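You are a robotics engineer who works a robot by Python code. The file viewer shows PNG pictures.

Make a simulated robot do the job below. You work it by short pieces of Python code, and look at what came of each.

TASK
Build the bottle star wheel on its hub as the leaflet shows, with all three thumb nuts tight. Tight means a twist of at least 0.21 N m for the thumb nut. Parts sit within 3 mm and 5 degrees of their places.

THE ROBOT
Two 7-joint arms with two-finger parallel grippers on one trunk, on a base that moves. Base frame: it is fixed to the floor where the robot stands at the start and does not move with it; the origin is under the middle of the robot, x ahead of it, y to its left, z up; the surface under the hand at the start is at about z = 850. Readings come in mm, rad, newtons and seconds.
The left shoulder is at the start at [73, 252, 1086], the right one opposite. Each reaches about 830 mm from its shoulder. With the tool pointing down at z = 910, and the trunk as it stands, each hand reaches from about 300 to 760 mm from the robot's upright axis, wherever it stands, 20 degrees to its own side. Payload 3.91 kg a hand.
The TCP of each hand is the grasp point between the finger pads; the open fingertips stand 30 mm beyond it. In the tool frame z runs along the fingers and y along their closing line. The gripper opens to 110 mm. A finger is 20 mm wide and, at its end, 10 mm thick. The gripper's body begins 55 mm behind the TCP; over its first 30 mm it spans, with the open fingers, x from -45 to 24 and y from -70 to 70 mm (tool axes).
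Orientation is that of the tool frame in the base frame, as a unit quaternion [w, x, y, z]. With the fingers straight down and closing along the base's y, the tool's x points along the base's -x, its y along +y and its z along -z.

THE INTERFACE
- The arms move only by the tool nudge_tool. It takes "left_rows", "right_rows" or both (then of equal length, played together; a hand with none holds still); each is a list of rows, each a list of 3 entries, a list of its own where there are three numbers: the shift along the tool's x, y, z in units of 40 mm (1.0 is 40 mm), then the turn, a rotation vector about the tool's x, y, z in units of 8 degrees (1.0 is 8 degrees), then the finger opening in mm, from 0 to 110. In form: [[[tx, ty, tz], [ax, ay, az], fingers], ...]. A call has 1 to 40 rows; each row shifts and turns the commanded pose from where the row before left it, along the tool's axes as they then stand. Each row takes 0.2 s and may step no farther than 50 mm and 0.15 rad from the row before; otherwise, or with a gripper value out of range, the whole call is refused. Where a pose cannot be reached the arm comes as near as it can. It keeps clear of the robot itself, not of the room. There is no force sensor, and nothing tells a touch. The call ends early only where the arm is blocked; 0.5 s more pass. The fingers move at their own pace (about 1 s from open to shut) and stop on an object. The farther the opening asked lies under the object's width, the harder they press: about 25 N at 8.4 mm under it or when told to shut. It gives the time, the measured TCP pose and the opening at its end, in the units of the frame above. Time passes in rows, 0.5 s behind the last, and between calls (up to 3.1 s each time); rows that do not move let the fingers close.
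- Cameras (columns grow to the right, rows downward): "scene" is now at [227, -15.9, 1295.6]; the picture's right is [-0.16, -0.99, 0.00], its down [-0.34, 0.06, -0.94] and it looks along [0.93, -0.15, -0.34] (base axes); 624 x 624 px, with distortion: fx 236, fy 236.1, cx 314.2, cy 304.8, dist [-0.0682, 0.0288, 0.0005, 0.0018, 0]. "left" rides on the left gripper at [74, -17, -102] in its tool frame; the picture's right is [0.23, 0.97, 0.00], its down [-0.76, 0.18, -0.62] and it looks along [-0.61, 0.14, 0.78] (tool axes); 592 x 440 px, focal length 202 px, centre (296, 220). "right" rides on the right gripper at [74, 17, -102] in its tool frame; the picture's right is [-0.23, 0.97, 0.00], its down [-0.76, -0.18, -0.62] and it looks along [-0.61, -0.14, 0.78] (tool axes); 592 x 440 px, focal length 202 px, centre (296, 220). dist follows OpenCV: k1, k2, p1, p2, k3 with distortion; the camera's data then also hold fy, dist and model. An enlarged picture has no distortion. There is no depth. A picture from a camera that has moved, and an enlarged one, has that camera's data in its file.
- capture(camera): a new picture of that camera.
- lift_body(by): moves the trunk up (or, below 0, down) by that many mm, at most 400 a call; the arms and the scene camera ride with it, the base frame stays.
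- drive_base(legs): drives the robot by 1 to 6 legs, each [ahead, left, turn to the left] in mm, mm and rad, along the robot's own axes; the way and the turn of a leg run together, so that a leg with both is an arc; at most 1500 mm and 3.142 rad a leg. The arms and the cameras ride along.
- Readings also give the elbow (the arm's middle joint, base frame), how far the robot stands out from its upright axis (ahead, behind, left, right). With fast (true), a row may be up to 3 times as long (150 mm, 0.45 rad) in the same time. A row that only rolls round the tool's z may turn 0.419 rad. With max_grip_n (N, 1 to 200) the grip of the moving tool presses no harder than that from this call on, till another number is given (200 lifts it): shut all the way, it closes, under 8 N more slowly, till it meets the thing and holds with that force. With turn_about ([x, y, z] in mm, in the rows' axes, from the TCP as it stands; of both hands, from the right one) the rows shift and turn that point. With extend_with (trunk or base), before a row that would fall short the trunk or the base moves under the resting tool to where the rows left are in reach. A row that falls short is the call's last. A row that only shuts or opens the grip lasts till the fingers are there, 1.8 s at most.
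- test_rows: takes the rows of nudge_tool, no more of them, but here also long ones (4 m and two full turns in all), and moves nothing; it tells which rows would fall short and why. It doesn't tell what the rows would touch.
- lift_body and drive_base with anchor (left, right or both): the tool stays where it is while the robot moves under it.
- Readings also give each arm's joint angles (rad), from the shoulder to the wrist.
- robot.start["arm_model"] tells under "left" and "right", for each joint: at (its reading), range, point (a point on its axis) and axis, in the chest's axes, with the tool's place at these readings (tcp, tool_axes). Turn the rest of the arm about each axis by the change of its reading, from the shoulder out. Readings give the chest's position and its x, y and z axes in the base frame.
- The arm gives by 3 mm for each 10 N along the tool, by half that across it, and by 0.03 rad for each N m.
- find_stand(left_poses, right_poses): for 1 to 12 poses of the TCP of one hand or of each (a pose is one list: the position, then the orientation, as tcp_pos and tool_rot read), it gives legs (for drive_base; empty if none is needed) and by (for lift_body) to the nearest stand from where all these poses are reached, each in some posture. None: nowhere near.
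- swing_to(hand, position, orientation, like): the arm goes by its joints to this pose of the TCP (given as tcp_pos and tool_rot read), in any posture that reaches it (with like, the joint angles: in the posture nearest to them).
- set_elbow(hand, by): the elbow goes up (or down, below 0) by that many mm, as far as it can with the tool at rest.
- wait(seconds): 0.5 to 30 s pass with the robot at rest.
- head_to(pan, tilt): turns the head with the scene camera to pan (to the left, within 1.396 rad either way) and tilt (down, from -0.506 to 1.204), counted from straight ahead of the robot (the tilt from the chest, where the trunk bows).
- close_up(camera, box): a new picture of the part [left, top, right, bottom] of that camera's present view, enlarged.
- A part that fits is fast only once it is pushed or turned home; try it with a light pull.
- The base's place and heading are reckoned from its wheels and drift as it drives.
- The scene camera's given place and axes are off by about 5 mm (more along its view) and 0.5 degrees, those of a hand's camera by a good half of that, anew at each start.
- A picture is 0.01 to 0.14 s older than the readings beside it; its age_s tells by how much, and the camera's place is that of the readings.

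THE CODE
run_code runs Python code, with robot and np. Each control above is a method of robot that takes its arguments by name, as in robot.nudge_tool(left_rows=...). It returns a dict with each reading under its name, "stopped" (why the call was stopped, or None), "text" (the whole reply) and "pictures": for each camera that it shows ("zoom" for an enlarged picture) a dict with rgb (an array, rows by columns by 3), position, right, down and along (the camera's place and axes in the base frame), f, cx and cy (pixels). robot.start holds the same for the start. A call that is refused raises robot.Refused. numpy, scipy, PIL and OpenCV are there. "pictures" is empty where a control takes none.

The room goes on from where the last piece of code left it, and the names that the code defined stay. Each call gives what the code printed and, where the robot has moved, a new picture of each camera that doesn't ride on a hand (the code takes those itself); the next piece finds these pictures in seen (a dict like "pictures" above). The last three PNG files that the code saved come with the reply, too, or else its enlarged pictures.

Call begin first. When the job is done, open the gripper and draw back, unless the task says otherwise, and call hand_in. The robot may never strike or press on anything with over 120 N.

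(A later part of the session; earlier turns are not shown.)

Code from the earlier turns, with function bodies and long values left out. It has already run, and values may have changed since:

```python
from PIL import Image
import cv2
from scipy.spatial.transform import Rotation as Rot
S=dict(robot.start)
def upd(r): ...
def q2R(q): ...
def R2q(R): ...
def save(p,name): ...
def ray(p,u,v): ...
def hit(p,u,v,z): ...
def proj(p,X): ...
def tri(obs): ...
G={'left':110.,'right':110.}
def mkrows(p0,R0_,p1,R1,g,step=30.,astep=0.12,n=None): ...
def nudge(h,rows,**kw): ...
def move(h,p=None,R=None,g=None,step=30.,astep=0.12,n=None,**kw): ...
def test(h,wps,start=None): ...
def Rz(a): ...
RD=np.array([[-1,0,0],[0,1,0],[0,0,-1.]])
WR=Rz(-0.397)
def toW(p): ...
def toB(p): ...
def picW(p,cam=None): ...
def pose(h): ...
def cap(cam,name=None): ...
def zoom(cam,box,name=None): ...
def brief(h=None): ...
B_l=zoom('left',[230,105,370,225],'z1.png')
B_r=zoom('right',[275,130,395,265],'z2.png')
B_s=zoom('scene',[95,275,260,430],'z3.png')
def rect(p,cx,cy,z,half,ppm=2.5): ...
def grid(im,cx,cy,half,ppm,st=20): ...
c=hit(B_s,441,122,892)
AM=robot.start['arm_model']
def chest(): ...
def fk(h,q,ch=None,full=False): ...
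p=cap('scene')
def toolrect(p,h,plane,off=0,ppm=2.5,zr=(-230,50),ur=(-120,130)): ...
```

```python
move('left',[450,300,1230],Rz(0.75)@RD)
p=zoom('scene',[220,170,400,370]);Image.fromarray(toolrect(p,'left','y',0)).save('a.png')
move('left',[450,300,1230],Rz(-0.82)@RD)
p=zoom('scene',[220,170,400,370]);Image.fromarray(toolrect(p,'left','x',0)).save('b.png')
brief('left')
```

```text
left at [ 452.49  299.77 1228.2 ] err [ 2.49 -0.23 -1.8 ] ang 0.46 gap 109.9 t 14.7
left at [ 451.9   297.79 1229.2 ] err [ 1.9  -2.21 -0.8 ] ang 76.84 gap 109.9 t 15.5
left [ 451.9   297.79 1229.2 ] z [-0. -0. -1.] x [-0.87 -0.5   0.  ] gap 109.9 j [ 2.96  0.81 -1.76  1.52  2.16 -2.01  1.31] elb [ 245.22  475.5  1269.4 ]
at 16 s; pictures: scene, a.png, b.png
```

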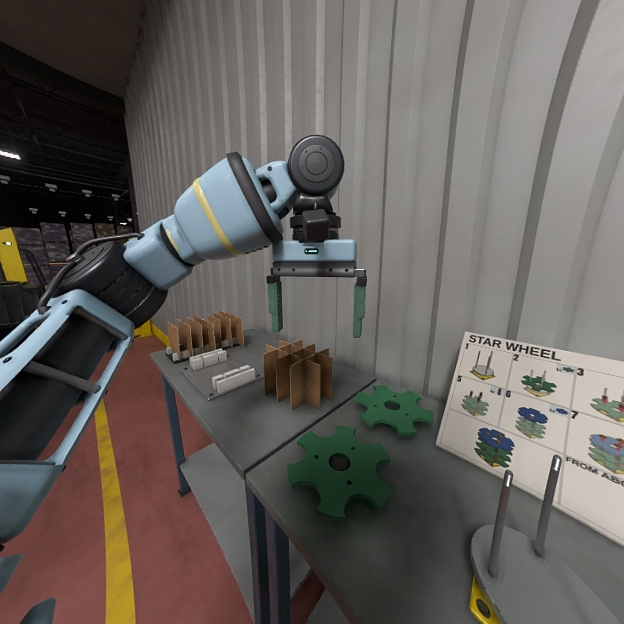

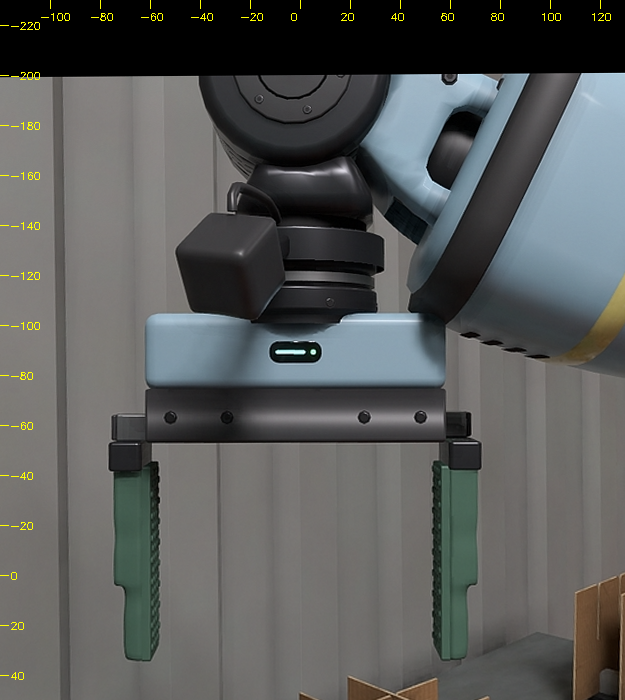

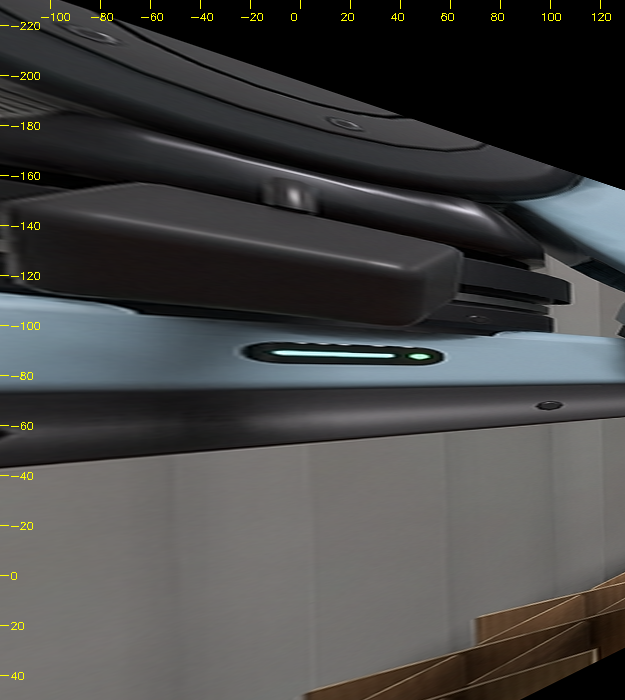

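```python
def move(h,p=None,R=None,g=None,step=30.,astep=0.12,n=None,quiet=False,**kw):
    p0,R0_=pose(h)
    p=p0 if p is None else np.array(p,float); R=R0_ if R is None else R
    if g is not None: G[h]=g
    r=nudge(h,mkrows(p0,R0_,p,R,G[h],step,astep,n),**kw)
    p1,R1=pose(h)
    e=p1-p; a=np.degrees(np.linalg.norm(Rot.from_matrix(R.T@R1).as_rotvec()))
    if not quiet: print(h,'at',p1,'err',e,'ang %.2f'%a,'gap',S[h+'_finger_gap'],'t',S['time'])
    tail=r['text'].split('head pan, tilt')[-1].split('\n',1)
    if len(tail)>1 and tail[1].strip(): print('  MSG:',tail[1].strip())
    if np.linalg.norm(e)>8 or a>4: raise RuntimeError('move fell short')
    return r
move('left',[520,340,1160],Rz(0.3)@RD)
move('left',[520,340,1160],Rz(-0.85)@RD)
p=zoom('scene',[230,230,380,400]);Image.fromarray(toolrect(p,'left','x',0)).save('b.png')
brief('left')
```

```text
left at [ 519.46  340.21 1160.4 ] err [-0.54  0.21  0.4 ] ang 0.56 gap 109.9 t 16.8
left at [ 520.16  342.67 1161.4 ] err [0.16 2.67 1.4 ] ang 0.30 gap 109.9 t 19.3
left [ 520.16  342.67 1161.4 ] z [ 0.  0. -1.] x [-0.66  0.75 -0.  ] gap 109.9 j [ 2.71  0.84 -1.67  1.42  1.92 -1.97 -0.23] elb [ 276.85  482.04 1225.  ]
at 19 s; pictures: scene, b.png
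```

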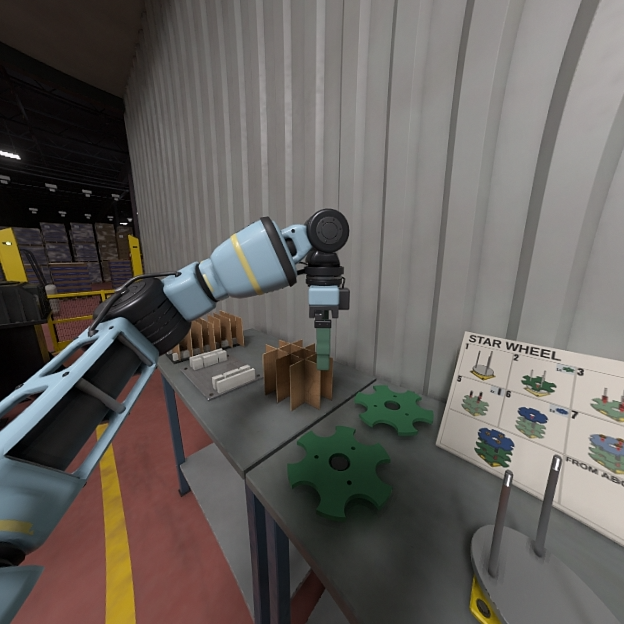

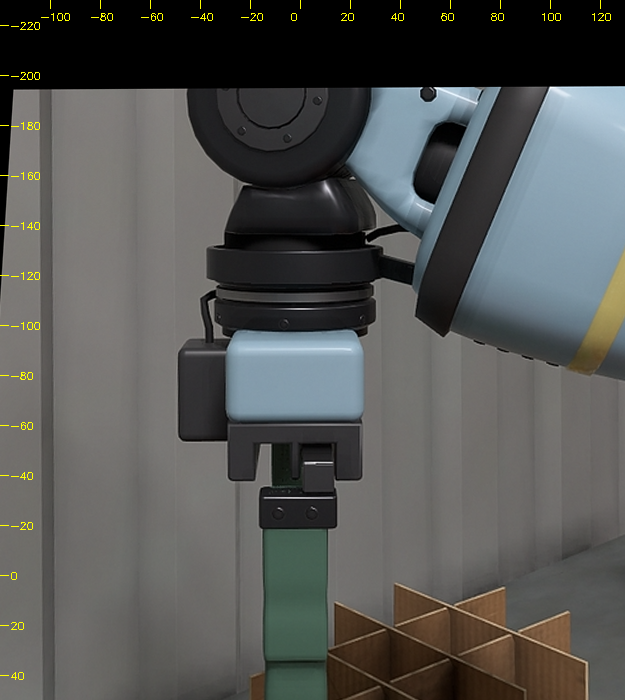

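```python
from scipy.optimize import least_squares
from scipy.ndimage import map_coordinates, gaussian_filter
SH={'green':dict(R=110.,Rp=105.,rp=31.,rc=22.5,rh=4.75,t=10.),'blue':dict(R=110.,Rp=105.,rp=17.5,rc=22.5,rh=4.75,t=10.)}
def outline(sh,col):
    # returns pts(n,2), normals(n,2) (out of material), kind
    P=[];N=[];K=[]
    sh0=SH[col]
    a0=np.arccos((sh0['R']**2+sh0['Rp']**2-sh0['rp']**2)/(2*sh0['R']*sh0['Rp']))
    b0=np.arccos((sh0['rp']**2+sh0['Rp']**2-sh0['R']**2)/(2*sh0['rp']*sh0['Rp']))
    for k in range(6):
        c=k*np.pi/3
        for a in np.linspace(c+a0+0.03,c+np.pi/3-a0-0.03,14):
            n=np.array([np.cos(a),np.sin(a)]);P.append(sh['R']*n);N.append(n);K.append(0)
        cc=sh['Rp']*np.array([np.cos(c),np.sin(c)])
        for b in np.linspace(-b0+0.15,b0-0.15,22):
            n=np.array([np.cos(c+np.pi+b),np.sin(c+np.pi+b)]);P.append(cc+sh['rp']*n);N.append(-n);K.append(1)
    for a in np.arange(32)*2*np.pi/32:
        n=np.array([np.cos(a),np.sin(a)]);P.append(sh['rc']*n);N.append(-n);K.append(2)
    for k in range(3):
        cc=50*np.array([np.cos(k*2*np.pi/3),np.sin(k*2*np.pi/3)])
        for a in np.arange(14)*2*np.pi/14:
            n=np.array([np.cos(a),np.sin(a)]);P.append(cc+sh['rh']*n);N.append(-n);K.append(3)
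    return np.array(P),np.array(N),np.array(K)
def x2T(x): return np.array(x[:3]),Rot.from_rotvec([x[4],x[5],0]).as_matrix()@Rz(x[3])
CAL={'left':np.zeros(6),'right':np.zeros(6),'scene':np.zeros(6)}
def corr(p,c=None):
    c=CAL[p['cam']] if c is None else c
    q=dict(p);M=np.stack([p['right'],p['down'],p['along']],1)
    U,_,Vt=np.linalg.svd(M);M=U@Vt
    q['position']=p['position']+M@c[:3];M=M@Rot.from_rotvec(c[3:]).as_matrix()
    q['right'],q['down'],q['along']=M.T
    return q
def inmat(xy,sh):
    r=np.linalg.norm(xy,axis=1);m=(r<sh['R'])&(r>sh['rc'])
    for k in range(6):
        m&=np.linalg.norm(xy-sh['Rp']*np.array([np.cos(k*np.pi/3),np.sin(k*np.pi/3)]),axis=1)>sh['rp']
    return m
def measure(p,x,col,w,sh=None,mask=None):
    sh=sh or SH[col];P,N,K=outline(sh,col);c,R=x2T(x)
    cam=R.T@(p['position']-c)
    face=np.einsum('ij,ij->i',N,cam[:2]-P)>0
    bot=face&(K<2)
    L=np.c_[P,np.where(bot,-sh['t'],0)]
    ok=np.ones(len(P),bool)
    # occlusion by plate itself
    for s in (0.35,0.7,1.0):
        zz=np.where(bot,-sh['t']*(1-s),-sh['t']*s)
        q=L+(cam-L)*((zz-L[:,2])/(cam[2]-L[:,2]))[:,None]
        q2=q[:,:2]+N*1.0
        ok&=~(bot&inmat(q2,sh))
        ok&=~((~bot)&(K<2)&inmat(q2,sh)&False)
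    ok&=~((K==2)&face)
    X=L@R.T+c;uv=proj(p,X)
    T=np.c_[-N[:,1],N[:,0],np.zeros(len(N))]@R.T
    tv=proj(p,X+0.2*T)-uv;nv=np.c_[tv[:,1],-tv[:,0]];nv/=np.linalg.norm(nv,axis=1)[:,None]
    no=proj(p,X+0.2*(np.c_[N,np.zeros(len(N))]@R.T))-uv
    nv*=np.sign(np.einsum('ij,ij->i',nv,no))[:,None]
    im=p['rgb'].astype(float)
    F=im[...,1]-(im[...,0]+im[...,2])/2 if col=='green' else im[...,2]-im[...,0]
    F=gaussian_filter(F,0.8);H,W=F.shape
    ss=np.arange(-w-2,w+2.01,0.25)
    U=uv[:,0,None]+nv[:,0,None]*ss;V=uv[:,1,None]+nv[:,1,None]*ss
    ok&=(U.min(1)>1)&(U.max(1)<W-2)&(V.min(1)>1)&(V.max(1)<H-2)
    pr=map_coordinates(F,[V-0.5*PXO,U-0.5*PXO],order=1,mode='nearest')
    g=(pr[:,:-8]-pr[:,8:]);s2=ss[4:-4]
    i=g.argmax(1);gm=g.max(1)
    ok&=(i>0)&(i<len(s2)-1)&(gm>3.0)
    wt=np.clip(g-0.6*gm[:,None],0,None)*(np.abs(s2[None]-s2[i][:,None])<2.5)
    d=(wt*s2).sum(1)/np.maximum(wt.sum(1),1e-9)
    if mask is not None: ok&=mask(L,uv)
    return dict(idx=np.where(ok)[0],bot=bot[ok],uv=(uv+nv*d[:,None])[ok],nv=nv[ok],K=K[ok])
PXO=1.0
def resid(p,x,col,m,sh=None):
    sh=sh or SH[col];P,N,K=outline(sh,col);c,R=x2T(x)
    L=np.c_[P[m['idx']],np.where(m['bot'],-sh['t'],0)]
    return np.einsum('ij,ij->i',proj(p,L@R.T+c)-m['uv'],m['nv'])
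def fitplate(ps,x0,col,ws=(14,8,4,3),free=(0,1,2,3,4,5),mask=None,verbose=True):
    x=np.array(x0,float);free=list(free)
    for w in ws:
        ms=[measure(p,x,col,w,mask=mask) for p in ps]
        def f(y):
            xx=x.copy();xx[free]=y
            return np.concatenate([resid(p,xx,col,m) for p,m in zip(ps,ms)])
        s=least_squares(f,x[free],loss='cauchy',f_scale=max(0.4,w/8),x_scale=np.array([1,1,1,.01,.01,.01])[free]);x[free]=s.x
    if verbose: print('plate c',x[:3],'yaw %.2f tilt %.2f %.2f'%tuple(np.degrees(x[3:])),'n',[len(m['idx']) for m in ms],'med %.2f'%np.median(np.abs(s.fun)))
    return x,ms
def overlay(p,x,col,m=None,name=None):
    im=p['rgb'].copy();P,N,K=outline(SH[col],col);c,R=x2T(x)
    for u,v in proj(p,np.c_[P,np.zeros(len(P))]@R.T+c):
        if 0<u<im.shape[1]-1 and 0<v<im.shape[0]-1: im[int(v),int(u)]=(255,255,0)
    if m is not None:
        for u,v in m['uv']: im[int(v),int(u)]=(255,0,0)
    if name: Image.fromarray(im).save(name)
    return im
xg1,ms=fitplate([B_l],[533,312,892,0,0,0],'green');overlay(B_l,xg1,'green',ms[0],'a.png')
xb,ms=fitplate([B_r],[529,-288,892,np.radians(32),0,0],'blue');overlay(B_r,xb,'blue',ms[0],'b.png')
xg2,ms=fitplate([B_s],[797,311,892,np.radians(16),0,0],'green');overlay(B_s,xg2,'green',ms[0],'c.png')
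```

```text
plate c [535.55 312.8  888.35] yaw -0.91 tilt 0.42 0.16 n [273] med 0.30
plate c [ 531.01 -288.03  890.49] yaw 33.26 tilt -0.07 -0.32 n [273] med 0.36
plate c [801.46 312.77 889.13] yaw 15.75 tilt 0.05 -0.30 n [266] med 0.16
at 19 s; pictures: a.png, b.png, c.png
```

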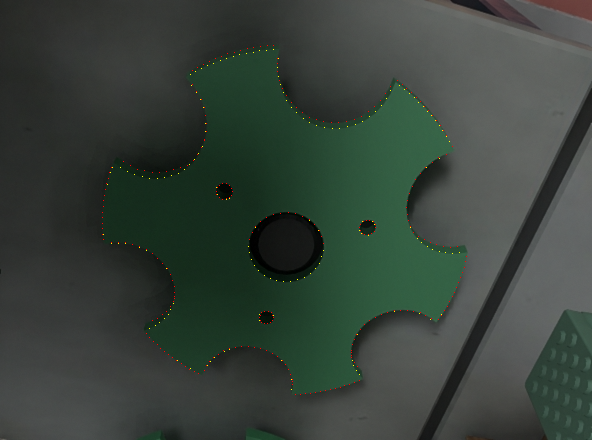

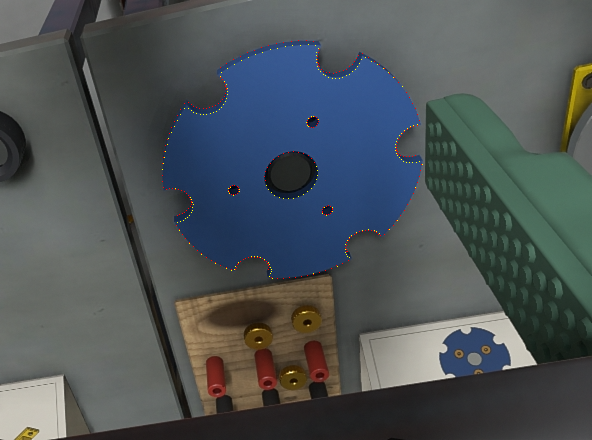

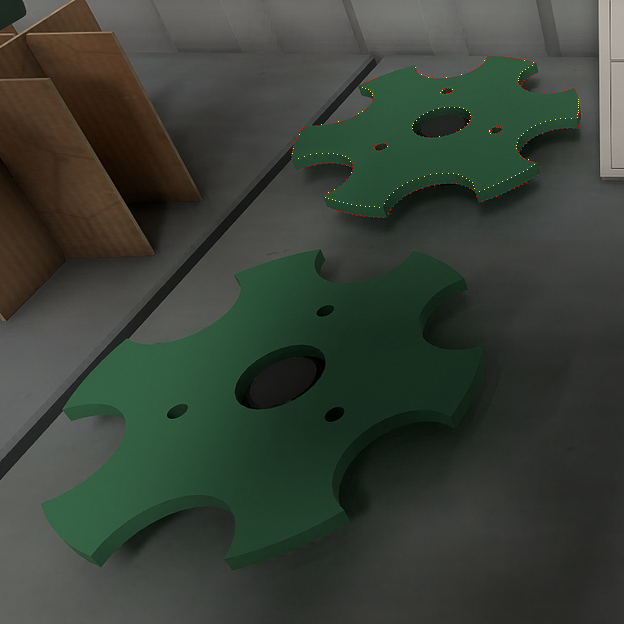

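```python
def ik(h,p,R,q0,ch=None,iters=80,center=0.0):
    q=np.array(q0,float);lim=np.array(AM[h]['range']);ch=ch or chest()
    for it in range(iters):
        P,RR,pts,axs=fk(h,q,ch,True)
        e=np.r_[(p-P)/300,Rot.from_matrix(R@RR.T).as_rotvec()]
        J=np.r_[np.cross(axs,P-pts).T/300,axs.T]
        if np.linalg.norm(e)<1e-4 and not center: break
        Ji=J.T@np.linalg.inv(J@J.T+1e-3*np.eye(6))
        dq=Ji@e
        if center and it<iters-10:
            u=(q-lim.mean(1))/((lim[:,1]-lim[:,0])/2)
            dq+=(np.eye(7)-Ji@J)@(-center*u**3)
        dq*=min(1,0.3/np.abs(dq).max())
        q=np.clip(q+dq,lim[:,0],lim[:,1])
    P,RR=fk(h,q,ch)
    return q,np.linalg.norm(P-p)+100*np.linalg.norm(Rot.from_matrix(R@RR.T).as_rotvec())
def TR(az,tilt,flip=False):
    """fingers point down, leaning so that they point toward azimuth az (deg) by tilt (deg); flip: camera on the upper side"""
    R=Rz(np.radians(az))@Rot.from_euler('y',-np.radians(tilt)).as_matrix()@RD
    return R@Rz(np.pi) if flip else R
def look(cam,pts,name=None,pad=4,minw=0):
    p=cap(cam);uv=proj(corr(p),pts);H,W=p['rgb'].shape[:2]
    lo=uv.min(0)-pad;hi=uv.max(0)+pad
    c=(lo+hi)/2;hw=np.maximum((hi-lo)/2,[minw/2,minw/2*H/W])
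    box=[max(0,c[0]-hw[0]),max(0,c[1]-hw[1]),min(W,c[0]+hw[0]),min(H,c[1]+hw[1])]
    return zoom(cam,box,name)
def ring(c,r=115): return np.array([[c[0]+r*np.cos(a),c[1]+r*np.sin(a),c[2]] for a in np.arange(12)*np.pi/6])
def montage(ims,name,cols=2,scale=1.0):
    ims=[i['rgb'] if isinstance(i,dict) else i for i in ims]
    H=max(i.shape[0] for i in ims);W=max(i.shape[1] for i in ims);rows=(len(ims)+cols-1)//cols
    M=np.zeros((rows*H,cols*W,3),np.uint8)
    for k,i in enumerate(ims): M[k//cols*H:k//cols*H+i.shape[0],k%cols*W:k%cols*W+i.shape[1]]=i
    if scale!=1: M=cv2.resize(M,None,fx=scale,fy=scale,interpolation=cv2.INTER_AREA)
    Image.fromarray(M).save(name)
print(TR(0,30)[:,2],TR(0,30,True)[:,0])
VL=[]
for p,R in [([560,350,1100],TR(-50,0)),([590,310,1060],TR(0,0)),([520,390,1080],TR(60,0)),([500,350,1080],TR(120,0)),([470,310,1080],TR(170,0))]:
    move('left',p,R);VL.append(look('left',ring(xg1)));brief('left')
montage(VL,'a.png',3,0.7)
```

```text
[ 0.5   0.   -0.87] [0.87 0.   0.5 ]
left at [ 558.62  347.41 1097.6 ] err [-1.38 -2.59 -2.4 ] ang 0.24 gap 109.9 t 20.4
left [ 558.62  347.41 1097.6 ] z [ 0.  0. -1.] x [-0.64  0.77  0.  ] gap 109.9 j [ 2.59  0.83 -1.72  1.37  1.85 -1.84 -0.32] elb [ 294.94  479.75 1196.4 ]
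left at [ 592.25  310.66 1060.5 ] err [2.25 0.66 0.5 ] ang 0.15 gap 109.9 t 22.6
left [ 592.25  310.66 1060.5 ] z [-0. -0. -1.] x [-1.  0.  0.] gap 109.9 j [ 2.53  0.71 -1.77  1.29  1.85 -1.73  0.56] elb [ 320.32  451.03 1190.3 ]
left at [ 517.38  389.65 1081.3 ] err [-2.62 -0.35  1.3 ] ang 0.26 gap 109.9 t 24.8
left [ 517.38  389.65 1081.3 ] z [ 0. -0. -1.] x [-0.5  -0.87  0.  ] gap 109.9 j [ 2.73  0.99 -1.9   1.54  1.9  -1.78  1.58] elb [ 244.69  518.65 1194.8 ]
left at [ 502.21  349.79 1078.9 ] err [ 2.21 -0.21 -1.1 ] ang 0.23 gap 109.9 t 27.1
left [ 502.21  349.79 1078.9 ] z [ 0.  0. -1.] x [ 0.5  -0.87 -0.  ] gap 109.9 j [ 2.78  0.96 -1.94  1.66  1.95 -1.74  2.75] elb [ 247.47  510.49 1207.7 ]
left at [ 494.04  338.77 1080.7 ] err [24.04 28.77  0.7 ] ang 34.83 gap 109.9 t 28.1
Traceback (most recent call last):
  File "code18", line 39, in <module>
    move('left',p,R);VL.append(look('left',ring(xg1)));brief('left')
    ~~~~^^^^^^^^^^^^
  File "code16", line 12, in move
    if np.linalg.norm(e)>8 or a>4: raise RuntimeError('move fell short')
                                   ^^^^^^^^^^^^^^^^^^^^^^^^^^^^^^^^^^^^^
RuntimeError: move fell short
at 28 s; pictures: scene, 058_zoom.png, 061_zoom.png, 064_zoom.png
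```

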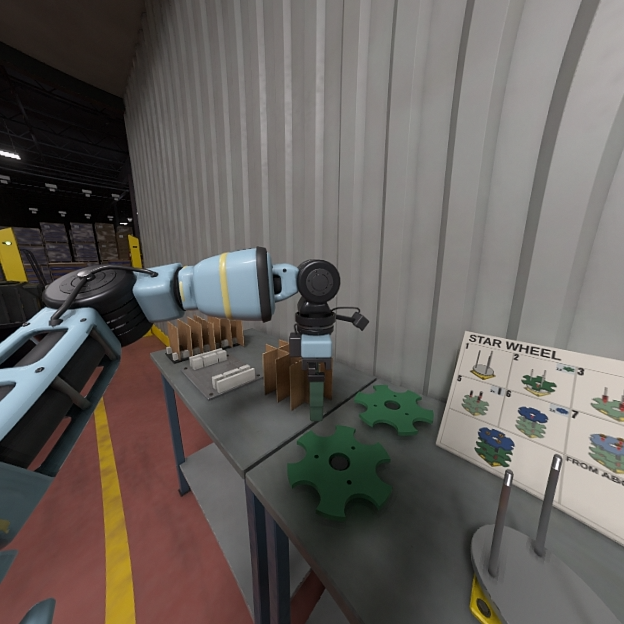

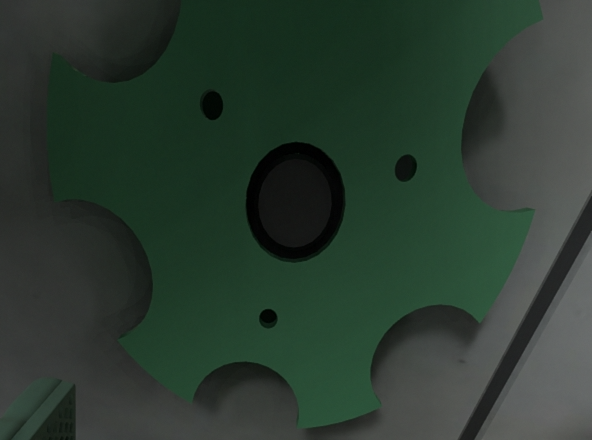

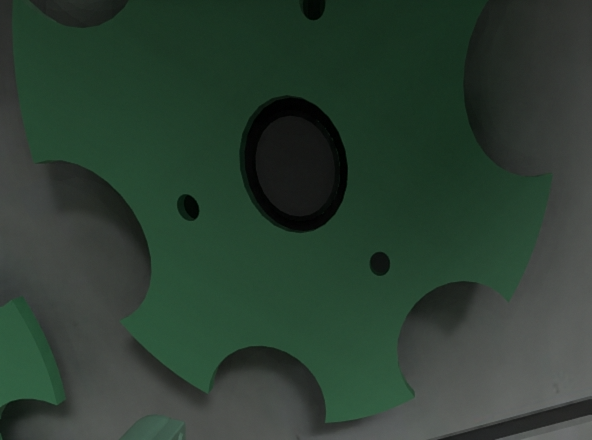

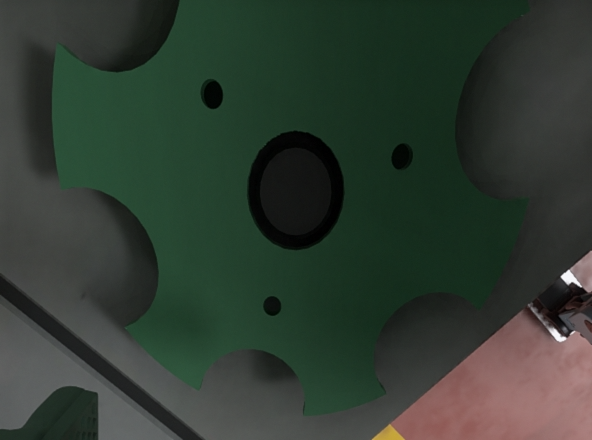

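```python
def wait(s=1.0): return upd(robot.wait(seconds=s))
for i in range(2): wait(1);print(pose('left')[0])
move('left',[500,350,1080],TR(60,0))
for i in range(4): wait(0.5);print(pose('left')[0])
p0=pose('left')[0]
nudge('left',[[[0,0,0],[0,0,0],110.]]);print('zero',pose('left')[0]-p0)
for i in range(3):
    nudge('left',[[[0,0,0.025],[0,0,0],110.]]);print(pose('left')[0]-p0)
for i in range(3):
    nudge('left',[[[0.025,0,0],[0,0,0],110.]]);print(pose('left')[1].T@(pose('left')[0]-p0))
wait(1);print(pose('left')[1].T@(pose('left')[0]-p0))
```

```text
[ 493.93  338.51 1080.6 ]
[ 493.93  338.51 1080.7 ]
left at [ 498.04  349.66 1077.3 ] err [-1.96 -0.34 -2.7 ] ang 0.32 gap 109.9 t 32.7
[ 498.05  349.89 1077.5 ]
[ 498.05  349.89 1077.6 ]
[ 498.05  349.89 1077.6 ]
[ 498.05  349.89 1077.5 ]
zero [0. 0. 0.]
[-0.54 -0.01 -1.3 ]
[ 0.06  0.89 -2.5 ]
[-1.76  0.57 -2.7 ]
[0.38 1.81 2.7 ]
[2.   0.53 1.99]
[1.44 0.6  2.29]
[1.38 0.68 2.19]
at 39 s; pictures: scene
```

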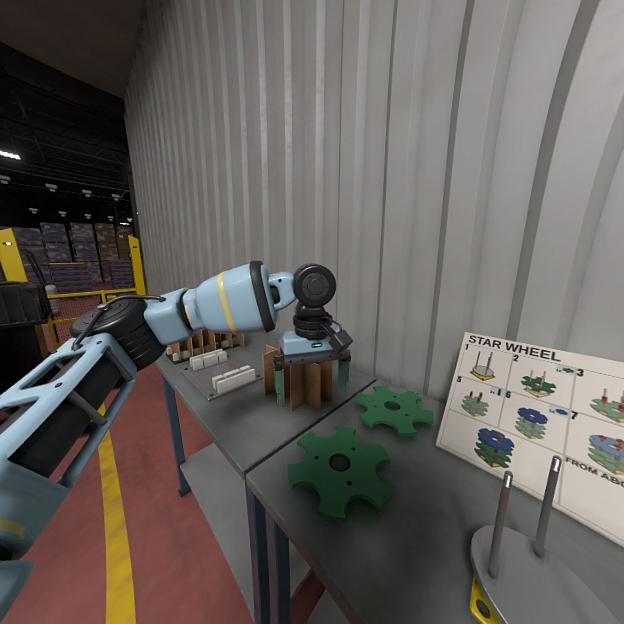

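```python
def relpose(p,x0,col,**kw):
    q=corr(p);x,ms=fitplate([q],x0,col,verbose=False,**kw)
    c,R=x2T(x);return p['R'].T@(c-p['tcp']),x
move('left',[500,311,1060],TR(0,0))
base=None
for i in range(9):
    if i>0:
        nudge('left',[[[0.025 if i<5 else 0,0.025 if i>=5 else 0,0],[0,0,0],110.]])
    p=zoom('left',[180,30,420,260])
    t,x=relpose(p,xg1,'green');c,R=x2T(x)
    tw=x2T(xg1)[1]@R.T@(p['tcp']-c)+xg1[:3]
    f=fk('left',S['left_joint angles'])[0]
    if base is None: base=(p['tcp'],tw,f,t)
    print('read',p['tcp']-base[0],'vis',tw-base[1],'fk',f-base[2],'rel',t-base[3],np.degrees(x[3:]))
save(p,'a.png')
```

```text
left at [ 498.56  309.11 1061.4 ] err [-1.44 -1.89  1.4 ] ang 0.49 gap 109.9 t 41.0
read [0. 0. 0.] vis [0. 0. 0.] fk [0. 0. 0.] rel [0. 0. 0.] [-0.79  0.34  0.14]
read [-0.09 -0.04  0.  ] vis [-0.23  0.06 -0.01] fk [ 0.14 -0.23 -0.  ] rel [ 0.24 -0.05  0.1 ] [-0.76  0.38  0.19]
read [ 0.07  1.12 -2.  ] vis [ 0.07  1.02 -2.04] fk [-1.21  0.12 -0.78] rel [-0.31 -1.25 -2.11] [-0.99  0.34  0.02]
read [-2.25  1.23 -1.2 ] vis [-2.45  1.42 -1.56] fk [-3.06  0.1  -0.19] rel [-2.72 -2.06 -1.6 ] [-0.92  0.18  0.06]
read [-2.93  1.81 -2.9 ] vis [-3.96  1.78 -4.12] fk [-3.53  1.14 -0.4 ] rel [-4.26 -1.91 -4.18] [-0.96  0.36  0.05]
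read [-2.93  1.81 -2.8 ] vis [-4.08  1.77 -4.1 ] fk [-3.4   1.08 -0.42] rel [-4.29 -1.96 -4.14] [-0.95  0.34  0.08]
read [-3.05  3.39 -1.7 ] vis [-3.66  3.64 -0.91] fk [-3.35  2.06 -0.36] rel [-3.5  -4.15 -0.85] [-0.94  0.23  0.2 ]
read [-4.13  3.91 -1.3 ] vis [-4.22  4.44 -1.49] fk [-4.22  3.03 -0.72] rel [-4.42 -4.95 -1.51] [-1.01  0.24  0.08]
read [-3.37  5.2  -1.2 ] vis [-4.32  5.12 -1.75] fk [-4.23  4.82 -0.03] rel [-4.39 -5.74 -1.74] [-0.95  0.22  0.01]
at 44 s; pictures: scene, a.png
```

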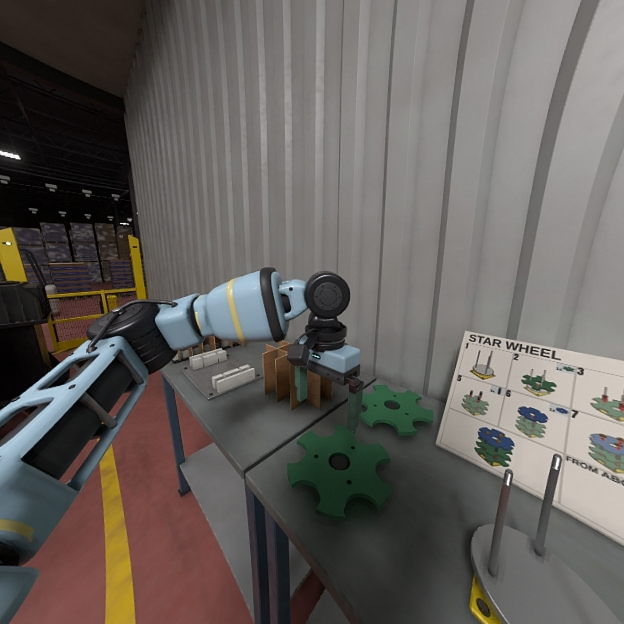

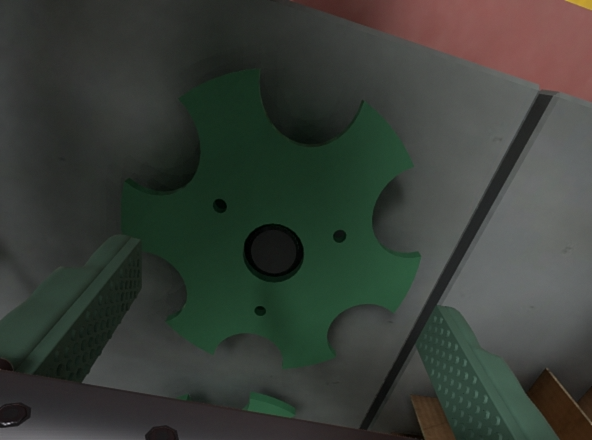

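```python
np.set_printoptions(precision=3)
p=zoom('left',[180,30,420,260]);t,x=relpose(p,xg1,'green');c,R=x2T(x)
tw0=x2T(xg1)[1]@R.T@(p['tcp']-c)+xg1[:3];p0=p['tcp'];q0=np.array(S['left_joint angles'])
for i in range(16):
    d=0.025 if i<8 else -0.025
    nudge('left',[[[0,0,d],[0,0,0],110.]])
    p=zoom('left',[180,30,420,260]);t,x=relpose(p,xg1,'green');c,R=x2T(x)
    tw=x2T(xg1)[1]@R.T@(p['tcp']-c)+xg1[:3]
    print(np.round(p['tcp']-p0,1),np.round(tw-tw0,1),np.round((np.array(S['left_joint angles'])-q0)*1000),S['chest position'],S['chest axes'][0][2],S['robot x, y, heading'])
np.set_printoptions(precision=2)
```

```text
[-0.4  0.3 -0.7] [ 0.3  1.1 -0.8] [-2.  0. -2.  2. -2.  2.  0.] [-30.9, -226.3, 1096.6] -0.5127 [-84.1, -206.7, -0.397]
[-1.9  0.5 -1.6] [-0.9  0.5 -2.1] [-2.  5. -2. 11. -2.  4.  3.] [-31.0, -226.2, 1096.6] -0.5126 [-84.1, -206.7, -0.397]
[-1.8  0.5 -1.6] [-1.1  0.5 -2.2] [-2.  5. -2. 11. -2.  4.  3.] [-30.9, -226.3, 1096.6] -0.5127 [-84.1, -206.7, -0.397]
[-0.6 -0.  -2.5] [-0.3  0.3 -3.9] [ 12.   2. -28.  11.   3.  19.   0.] [-31.9, -226.0, 1096.1] -0.5114 [-84.1, -206.7, -0.397]
[-1.  -0.4 -4.9] [-0.4  0.2 -5.4] [  9.   2. -30.  14.   1.  23.   1.] [-32.0, -226.0, 1096.0] -0.5114 [-84.1, -206.7, -0.397]
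[ 0.4 -1.  -6.2] [ 0.1 -0.8 -5.8] [  5.   3. -30.  14.  -2.  26.   0.] [-31.9, -226.0, 1096.0] -0.5115 [-84.1, -206.7, -0.397]
[ 0.4 -1.1 -6.2] [ 0.1 -0.8 -5.9] [  5.   3. -30.  14.  -2.  26.   0.] [-32.0, -226.1, 1096.0] -0.5114 [-84.1, -206.7, -0.397]
[ 0.1 -1.4 -7.2] [ 0.2 -1.  -5.7] [  4.   3. -30.  16.  -4.  28.   1.] [-31.9, -226.1, 1096.0] -0.5114 [-84.1, -206.7, -0.397]
[ 0.5 -0.8 -6.9] [ 1.2 -0.5 -6.5] [  4.   0. -30.  13.  -2.  26.   1.] [-31.9, -226.1, 1096.0] -0.5115 [-84.1, -206.7, -0.397]
[ 1.5 -0.8 -4.4] [ 1.7 -0.7 -4.7] [  5.   0. -28.   7.  -2.  25.  -2.] [-31.9, -226.1, 1096.0] -0.5115 [-84.1, -206.7, -0.397]
[ 1.3 -0.1 -4.5] [ 1.7  1.3 -3.8] [  7.  -2. -26.   6.   0.  21.  -2.] [-31.9, -226.1, 1096.0] -0.5114 [-84.1, -206.7, -0.397]
[ 1.3 -0.1 -4.5] [ 1.8  1.  -3.6] [  7.  -2. -26.   6.   0.  21.  -2.] [-31.9, -226.0, 1096.0] -0.5114 [-84.1, -206.7, -0.397]
[ 0.7 -1.  -3.1] [ 1.6 -0.5 -1.8] [  9.  -2. -24.   7.   1.  19.   0.] [-31.9, -226.1, 1096.0] -0.5114 [-84.1, -206.7, -0.397]
[-0.4 -0.6 -1. ] [-0.3 -0.2 -0. ] [  9.  -4. -24.   4.   1.  18.  -2.] [-31.9, -226.1, 1096.0] -0.5114 [-84.1, -206.7, -0.397]
[ 0.3  0.  -1. ] [ 0.4  0.1 -1.1] [  9.  -4. -23.   2.   3.  16.  -2.] [-31.9, -226.0, 1096.0] -0.5114 [-84.1, -206.7, -0.397]
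[ 0.8 -1.4 -0.1] [ 0.9 -1.7 -0.3] [ 10.  -4. -21.   0.   3.  14.  -2.] [-31.9, -226.0, 1096.0] -0.5114 [-84.1, -206.7, -0.397]
at 52 s; pictures: scene, 130_zoom.png, 132_zoom.png, 134_zoom.png
```

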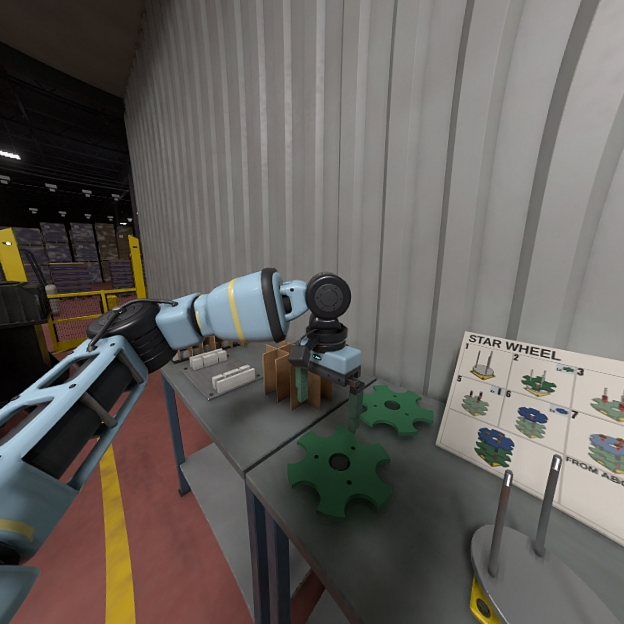

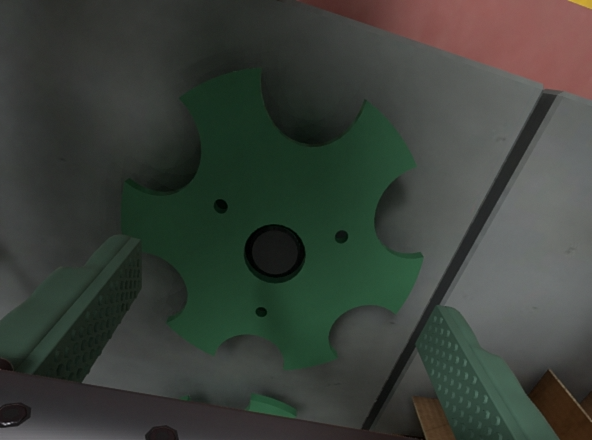

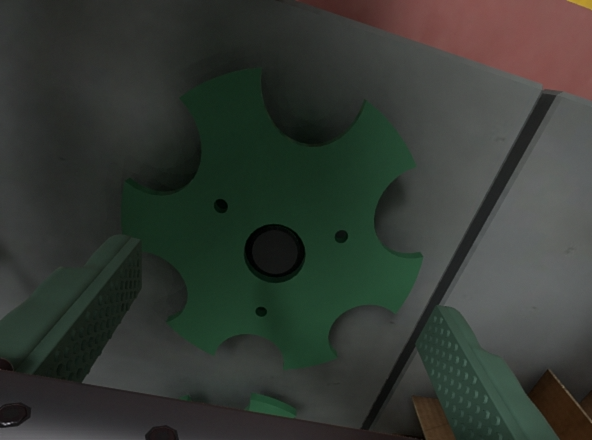

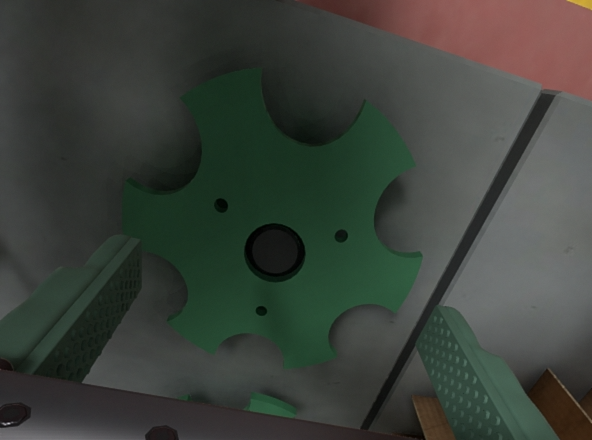

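```python
CMD={h:pose(h) for h in('left','right')}
def resync(h): CMD[h]=pose(h)
def msg(r):
    tail=r['text'].split('head pan, tilt')[-1].split('\n',1)
    return tail[1].strip() if len(tail)>1 else ''
def move(h,p=None,R=None,g=None,step=30.,astep=0.12,n=None,quiet=False,al=0.35,hold=0,tol=8,**kw):
    p0,R0_=CMD[h]
    p=p0.copy() if p is None else np.array(p,float); R=R0_ if R is None else R
    if g is not None: G[h]=g
    rows=mkrows(p0,R0_,p,R,G[h],step,astep,n)+[[[0,0,0],[0,0,0],float(G[h])]]*hold
    r=nudge(h,rows,**kw)
    p1,R1=pose(h)
    e=p1-p; rv=Rot.from_matrix(R1@R.T).as_rotvec();a=np.degrees(np.linalg.norm(rv))
    if not quiet: print(h,'at',p1,'err',e,'ang',np.degrees(rv),'gap',S[h+'_finger_gap'],'t',S['time'])
    if msg(r): print('  MSG:',msg(r))
    if np.linalg.norm(e)>tol or a>4 or r['stopped']:
        resync(h);raise RuntimeError('move fell short')
    CMD[h]=(p+al*e,Rot.from_rotvec(al*rv).as_matrix()@R)
    return r
def test(h,wps,start=None):
    p0,R0_=start or CMD[h];rows=[]
    for p,R in wps:
        p=np.array(p,float)
        rows+=mkrows(p0,R0_,p,R,G[h],step=100,astep=0.3);p0,R0_=p,R
    r=robot.test_rows(**{h+'_rows':rows}); print(len(rows),r['text']);return r
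def swing(h,p,R,like=None):
    kw=dict(hand=h,position=[float(x) for x in toB(p)],orientation=R2q(WR@R))
    if like is not None: kw['like']=[float(x) for x in like]
    r=upd(robot.swing_to(**kw));CMD[h]=(np.array(p,float),R)
    if msg(r): print(' MSG',msg(r))
    brief(h)
    if np.linalg.norm(pose(h)[0]-p)>8: resync(h);raise RuntimeError('swing short')
    return r
def sols(h,p,R,n=25,seed=0):
    rng=np.random.default_rng(seed);lim=np.array(AM[h]['range']);out=[]
    for i in range(n):
        q,e=ik(h,np.array(p,float),R,rng.uniform(lim[:,0],lim[:,1]),iters=120,center=0.15)
        if e<1 and not any(np.abs(q-o).max()<0.25 for o in out): out.append(q)
    for q in out: print('  ',q,'elbow',fk(h,q,full=True)[2][3],'margin %.2f'%np.minimum(q-lim[:,0],lim[:,1]-q).min())
    return out
HUB=np.array([562.5,9.5,892.])
def ud(a): return np.array([np.cos(np.radians(a)),np.sin(np.radians(a)),0])
print('g1');sols('left',xg1[:3]+95*ud(149)+[0,0,0],TR(-31,35,True))
print('hub lo');sols('left',HUB+95*ud(150)+[0,0,12],TR(-30,35,True))
print('hub hi');sols('left',HUB+95*ud(150)+[0,0,190],TR(-30,35,True))
print('g2');sols('left',xg2[:3]+95*ud(166),TR(-14,35,True));
```

```text
g1
   [ 0.61  1.54 -0.2   2.24 -1.77  0.89  0.18] elbow [ 103.62  586.39 1071.41] margin 0.27
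   [ 0.73  1.55 -0.33  2.24  1.37 -0.87 -2.96] elbow [ 104.1   586.49 1075.2 ] margin 0.04
   [ 0.26  1.63  0.1   2.24 -1.75  0.8   0.2 ] elbow [ 107.77  586.04 1098.69] margin 0.27
   [ 1.08  1.56 -0.68  2.24 -1.77  0.86  0.18] elbow [ 104.58  586.54 1078.6 ] margin 0.27
   [ 0.14  2.37 -0.24  2.24 -0.39 -0.01 -0.82] elbow [ 190.23  490.2  1290.93] margin 0.19
   [ 0.66  0.71  0.26  2.24  1.07 -1.73  3.  ] elbow [133.08 476.75 844.1 ] margin 0.00
   [ 0.29  1.84 -0.05  2.24  1.44 -0.57 -2.88] elbow [ 123.24  575.2  1162.82] margin 0.12
hub lo
   [ 1.98  0.61 -1.52  2.2   0.93 -1.33 -2.02] elbow [ 361.21  418.97 1049.31] margin 0.31
   [ 1.93  0.6  -1.47  2.2  -2.23  1.36  1.09] elbow [ 359.72  418.11 1036.12] margin 0.31
hub hi
   [ 2.33  0.57 -1.31  2.08 -1.74  1.48  1.02] elbow [ 360.33  408.5  1157.76] margin 0.43
   [ 2.28  0.56 -1.26  2.08  1.38 -1.52 -2.13] elbow [ 364.36  405.65 1146.76] margin 0.43
g2
   [ 1.85  0.81 -1.27  1.32  1.22 -1.04 -2.88] elbow [ 316.91  475.8  1031.7 ] margin 0.13
   [ 1.87  0.82 -1.3   1.32 -1.91  1.03  0.27] elbow [ 317.01  476.29 1034.25] margin 0.95
   [-0.78  2.38  0.99  1.32  1.67 -0.65 -2.81] elbow [ 327.16  464.95 1135.89] margin 0.18
   [-0.65  2.46  0.73  1.32 -1.27  0.52  0.28] elbow [ 333.26  446.94 1167.31] margin 0.10
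   [ 1.57 -0.23  0.74  1.32 -0.34 -1.6   2.32] elbow [366.55 196.41 937.  ] margin 0.17
at 52 s; pictures: none, as the robot has not moved
```

```python
VL.append(p)
move('left',[480,340,1170],TR(0,0))
q,e=ik('left',np.array([480,360,1170.]),TR(-31,35,True),[2.0,0.9,-1.2,2.0,-1.8,1.3,0.6]);print(q,e)
swing('left',[480,360,1170],TR(-31,35,True),q)
VL2=[]
for p,R in [([470,360,1120],TR(-31,35,True)),([480,350,1010],TR(-31,50,True)),([520,290,1040],TR(10,45,True))]:
    move('left',p,R);VL.append(look('left',ring(xg1)));brief('left')
move('left',[720,320,1050],TR(-14,40,True));VL2.append(look('left',ring(xg2)))
montage(VL[-3:]+VL2,'a.png',2,0.8)
```

```text
left at [ 481.05  336.9  1168.2 ] err [ 1.05 -3.1  -1.8 ] ang [ 0.04  0.36 -0.1 ] gap 109.9 t 52.9
[ 2.27  1.23 -0.98  1.88 -1.37  1.65  0.19] 0.001607237310910481
left [ 480.44  359.31 1169.8 ] z [ 0.49 -0.29 -0.82] x [ 0.7  -0.42  0.57] gap 109.9 j [ 2.94  1.27 -1.78  1.87 -1.22  1.45  0.12] elb [ 165.4   562.94 1172.2 ]
left at [ 467.89  362.07 1121.  ] err [-2.11  2.07  1.  ] ang [ 0.03  0.14 -0.1 ] gap 109.9 t 60.2
left [ 467.89  362.07 1121.  ] z [ 0.49 -0.3  -0.82] x [ 0.7  -0.42  0.57] gap 109.9 j [ 2.67  1.38 -1.57  2.01 -1.31  1.42  0.15] elb [ 151.73  576.94 1136.  ]
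left at [ 482.    347.82 1012.5 ] err [ 2.   -2.18  2.5 ] ang [-0.07  0.13 -0.07] gap 109.9 t 61.3
left [ 482.    347.82 1012.5 ] z [ 0.65 -0.4  -0.64] x [ 0.55 -0.33  0.77] gap 109.9 j [ 2.4   1.58 -1.69  2.24 -1.59  0.85  0.16] elb [ 102.6   584.97 1089.3 ]
left at [ 519.06  287.89 1038.3 ] err [-0.94 -2.11 -1.7 ] ang [-0.14 -0.12  0.25] gap 109.9 t 63.3
left [ 519.06  287.89 1038.3 ] z [ 0.7   0.12 -0.71] x [0.69 0.13 0.71] gap 109.9 j [ 2.42  1.09 -1.62  2.27 -2.08  1.48  1.36] elb [ 246.32  532.35 1137.7 ]
left at [ 721.37  321.31 1048.  ] err [ 1.37  1.31 -2.  ] ang [-0.06 -0.15  0.14] gap 109.9 t 65.2
at 65 s; pictures: scene, a.png
```

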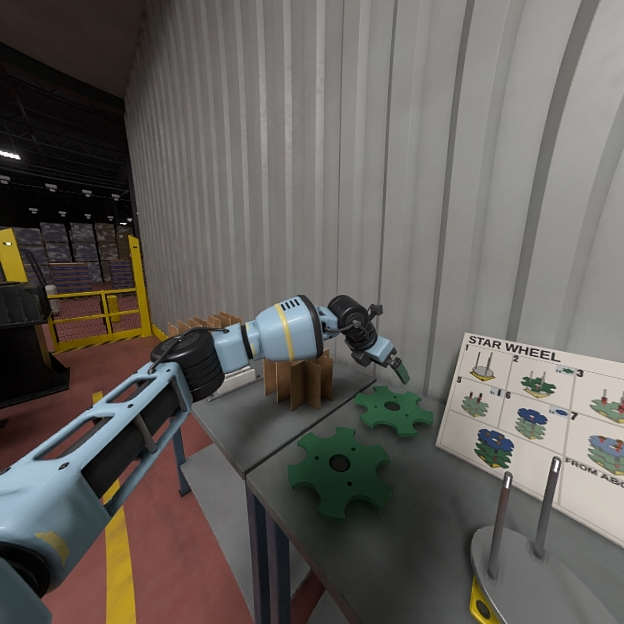

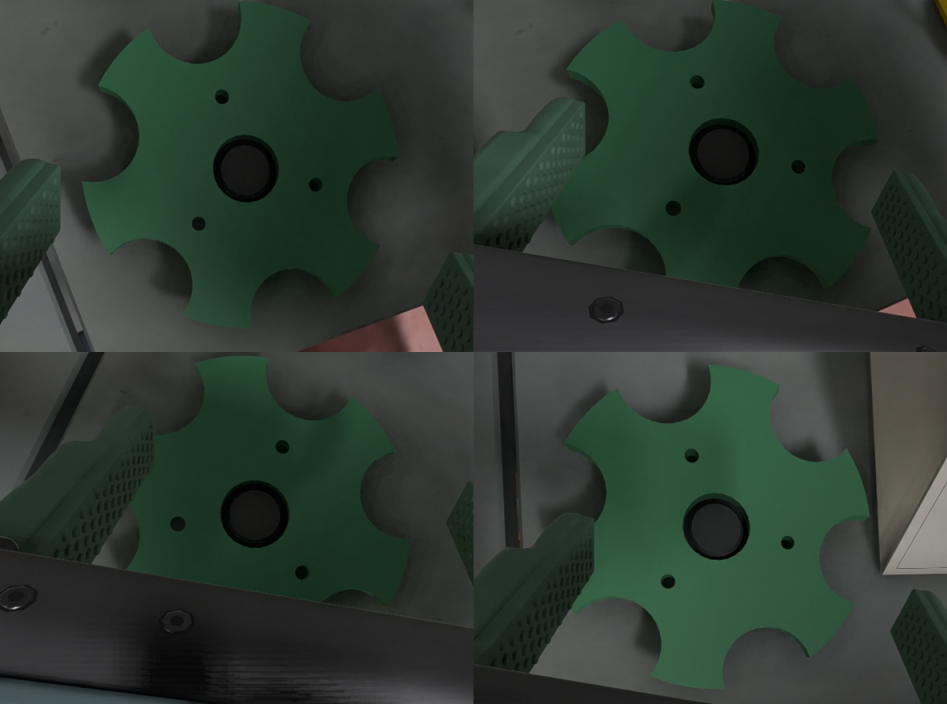

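```python
move('left',[520,340,1100],TR(-31,35,True))
print('blue');s1=sols('right',[480,-340,1170],TR(31,35,True))
print('tray');s2=sols('right',[760,-340,900],TR(0,55,True))
print('hub');s3=sols('right',[560,-30,1090],TR(40,55,True))
print('down');s4=sols('right',[520,-320,1100],TR(0,0))
```

```text
left at [ 517.28  340.49 1099.4 ] err [-2.72  0.49 -0.6 ] ang [ 0.06 -0.   -0.23] gap 109.9 t 67.0
blue
   [ 2.24  1.19 -0.92  1.9  -1.39  1.68  0.24] elbow [ 216.06 -550.33 1119.67] margin 0.33
   [ 2.13  1.15 -0.77  1.9   1.71 -1.74 -2.89] elbow [ 227.79 -545.75 1107.27] margin 0.11
   [ 0.56  2.25  0.28  1.9   2.39 -0.98  3.  ] elbow [  98.18 -503.15 1300.29] margin 0.00
   [ 0.38  2.05  0.61  1.9  -1.    1.17  0.04] elbow [ 124.18 -537.75 1245.89] margin 0.52
   [ 0.01  1.92  1.1   1.9   1.98 -1.35 -3.  ] elbow [ 154.89 -553.97 1196.45] margin 0.00
tray
   [ 1.88  0.79 -1.42  1.32  0.77 -0.74 -2.31] elbow [ 323.24 -465.87 1029.6 ] margin 0.69
   [ 1.76  0.77 -1.21  1.32 -2.41  0.8   0.73] elbow [ 320.52 -461.3  1004.66] margin 0.45
   [-0.68  2.53  0.67  1.32  0.8  -0.35 -1.61] elbow [ 348.04 -425.78 1158.09] margin 0.03
   [-0.79  2.44  0.91  1.32 -2.29  0.45  1.3 ] elbow [ 340.45 -446.31 1128.74] margin 0.12
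   [ 1.56 -0.31  0.84  1.32 -0.28 -1.14  2.41] elbow [ 359.81 -168.51  931.28] margin 0.09
hub
   [ 2.1   0.58 -1.19  1.97 -2.05  1.18  0.74] elbow [ 367.27 -409.68 1090.82] margin 0.54
   [ 2.15  0.6  -1.26  1.98  1.11 -1.13 -2.38] elbow [ 364.13 -414.04 1105.29] margin 0.54
   [ 1.43 -0.32 -0.15  1.97  0.27 -1.98  2.97] elbow [ 337.29 -142.56  908.46] margin 0.03
down
   [-0.16  2.36  0.91  1.56 -1.    1.6  -2.55] elbow [ 250.85 -468.73 1263.7 ] margin 0.21
   [ 2.43  0.88 -1.4   1.56 -1.36  1.98 -2.39] elbow [ 295.42 -487.86 1161.01] margin 0.02
   [-0.19  2.35  0.95  1.56  2.12 -1.62  0.6 ] elbow [ 252.73 -471.18 1258.79] margin 0.22
   [ 2.39  0.87 -1.34  1.56  1.76 -2.01  0.75] elbow [ 298.52 -486.95 1154.61] margin 0.00
at 67 s; pictures: scene
```

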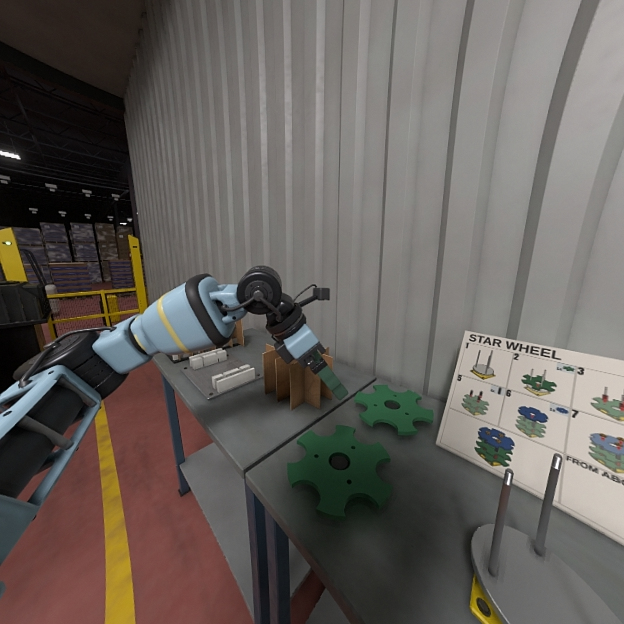

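```python
r=upd(robot.head_to(pan=-0.6,tilt=0.5))
VR=[]
for p,R in [([480,-310,1150],TR(0,0)),([510,-290,1060],TR(0,0))]:
    move('right',p,R);VR.append(look('right',ring(xb)));brief('right')
move('right',[480,-340,1170],TR(0,0))
swing('right',[480,-340,1170],TR(31,35,True),s1[0])
for p,R in [([470,-330,1100],TR(31,35,True)),([480,-290,1030],TR(0,40,True)),([520,-350,1050],TR(80,30,True))]:
    move('right',p,R);VR.append(look('right',ring(xb)));brief('right')
montage(VR,'a.png',3,0.7)
```

```text
right at [ 479.43 -309.17 1149.7 ] err [-0.57  0.83 -0.3 ] ang [ 0.11  0.02 -0.21] gap 109.9 t 70.9
right [ 479.43 -309.17 1149.7 ] z [-0.  0. -1.] x [-1.  0.  0.] gap 109.9 j [ 0.05  2.39  0.79  1.63 -0.86  1.62 -2.55] elb [ 211.92 -461.23 1303.  ]
right at [ 509.31 -291.98 1056.5 ] err [-0.69 -1.98 -3.5 ] ang [ 0.13 -0.09 -0.21] gap 109.9 t 72.2
right [ 509.31 -291.98 1056.5 ] z [ 0.  0. -1.] x [-1.  0. -0.] gap 109.9 j [-0.15  2.4   0.8   1.7  -0.98  1.43 -2.48] elb [ 253.22 -459.64 1272.6 ]
right at [ 482.18 -341.85 1172.1 ] err [ 2.18 -1.85  2.1 ] ang [-0.25  0.07  0.01] gap 109.9 t 73.8
Traceback (most recent call last):
  File "code25", line 7, in <module>
    swing('right',[480,-340,1170],TR(31,35,True),s1[0])
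    ~~~~~^^^^^^^^^^^^^^^^^^^^^^^^^^^^^^^^^^^^^^^^^^^^^^
  File "code22", line 30, in swing
    r=upd(robot.swing_to(**kw));CMD[h]=(np.array(p,float),R)
          ~~~~~~~~~~~~~~^^^^^^
Refused: it found no way there; nothing moved
at 74 s; pictures: scene, 156_zoom.png, 159_zoom.png
```

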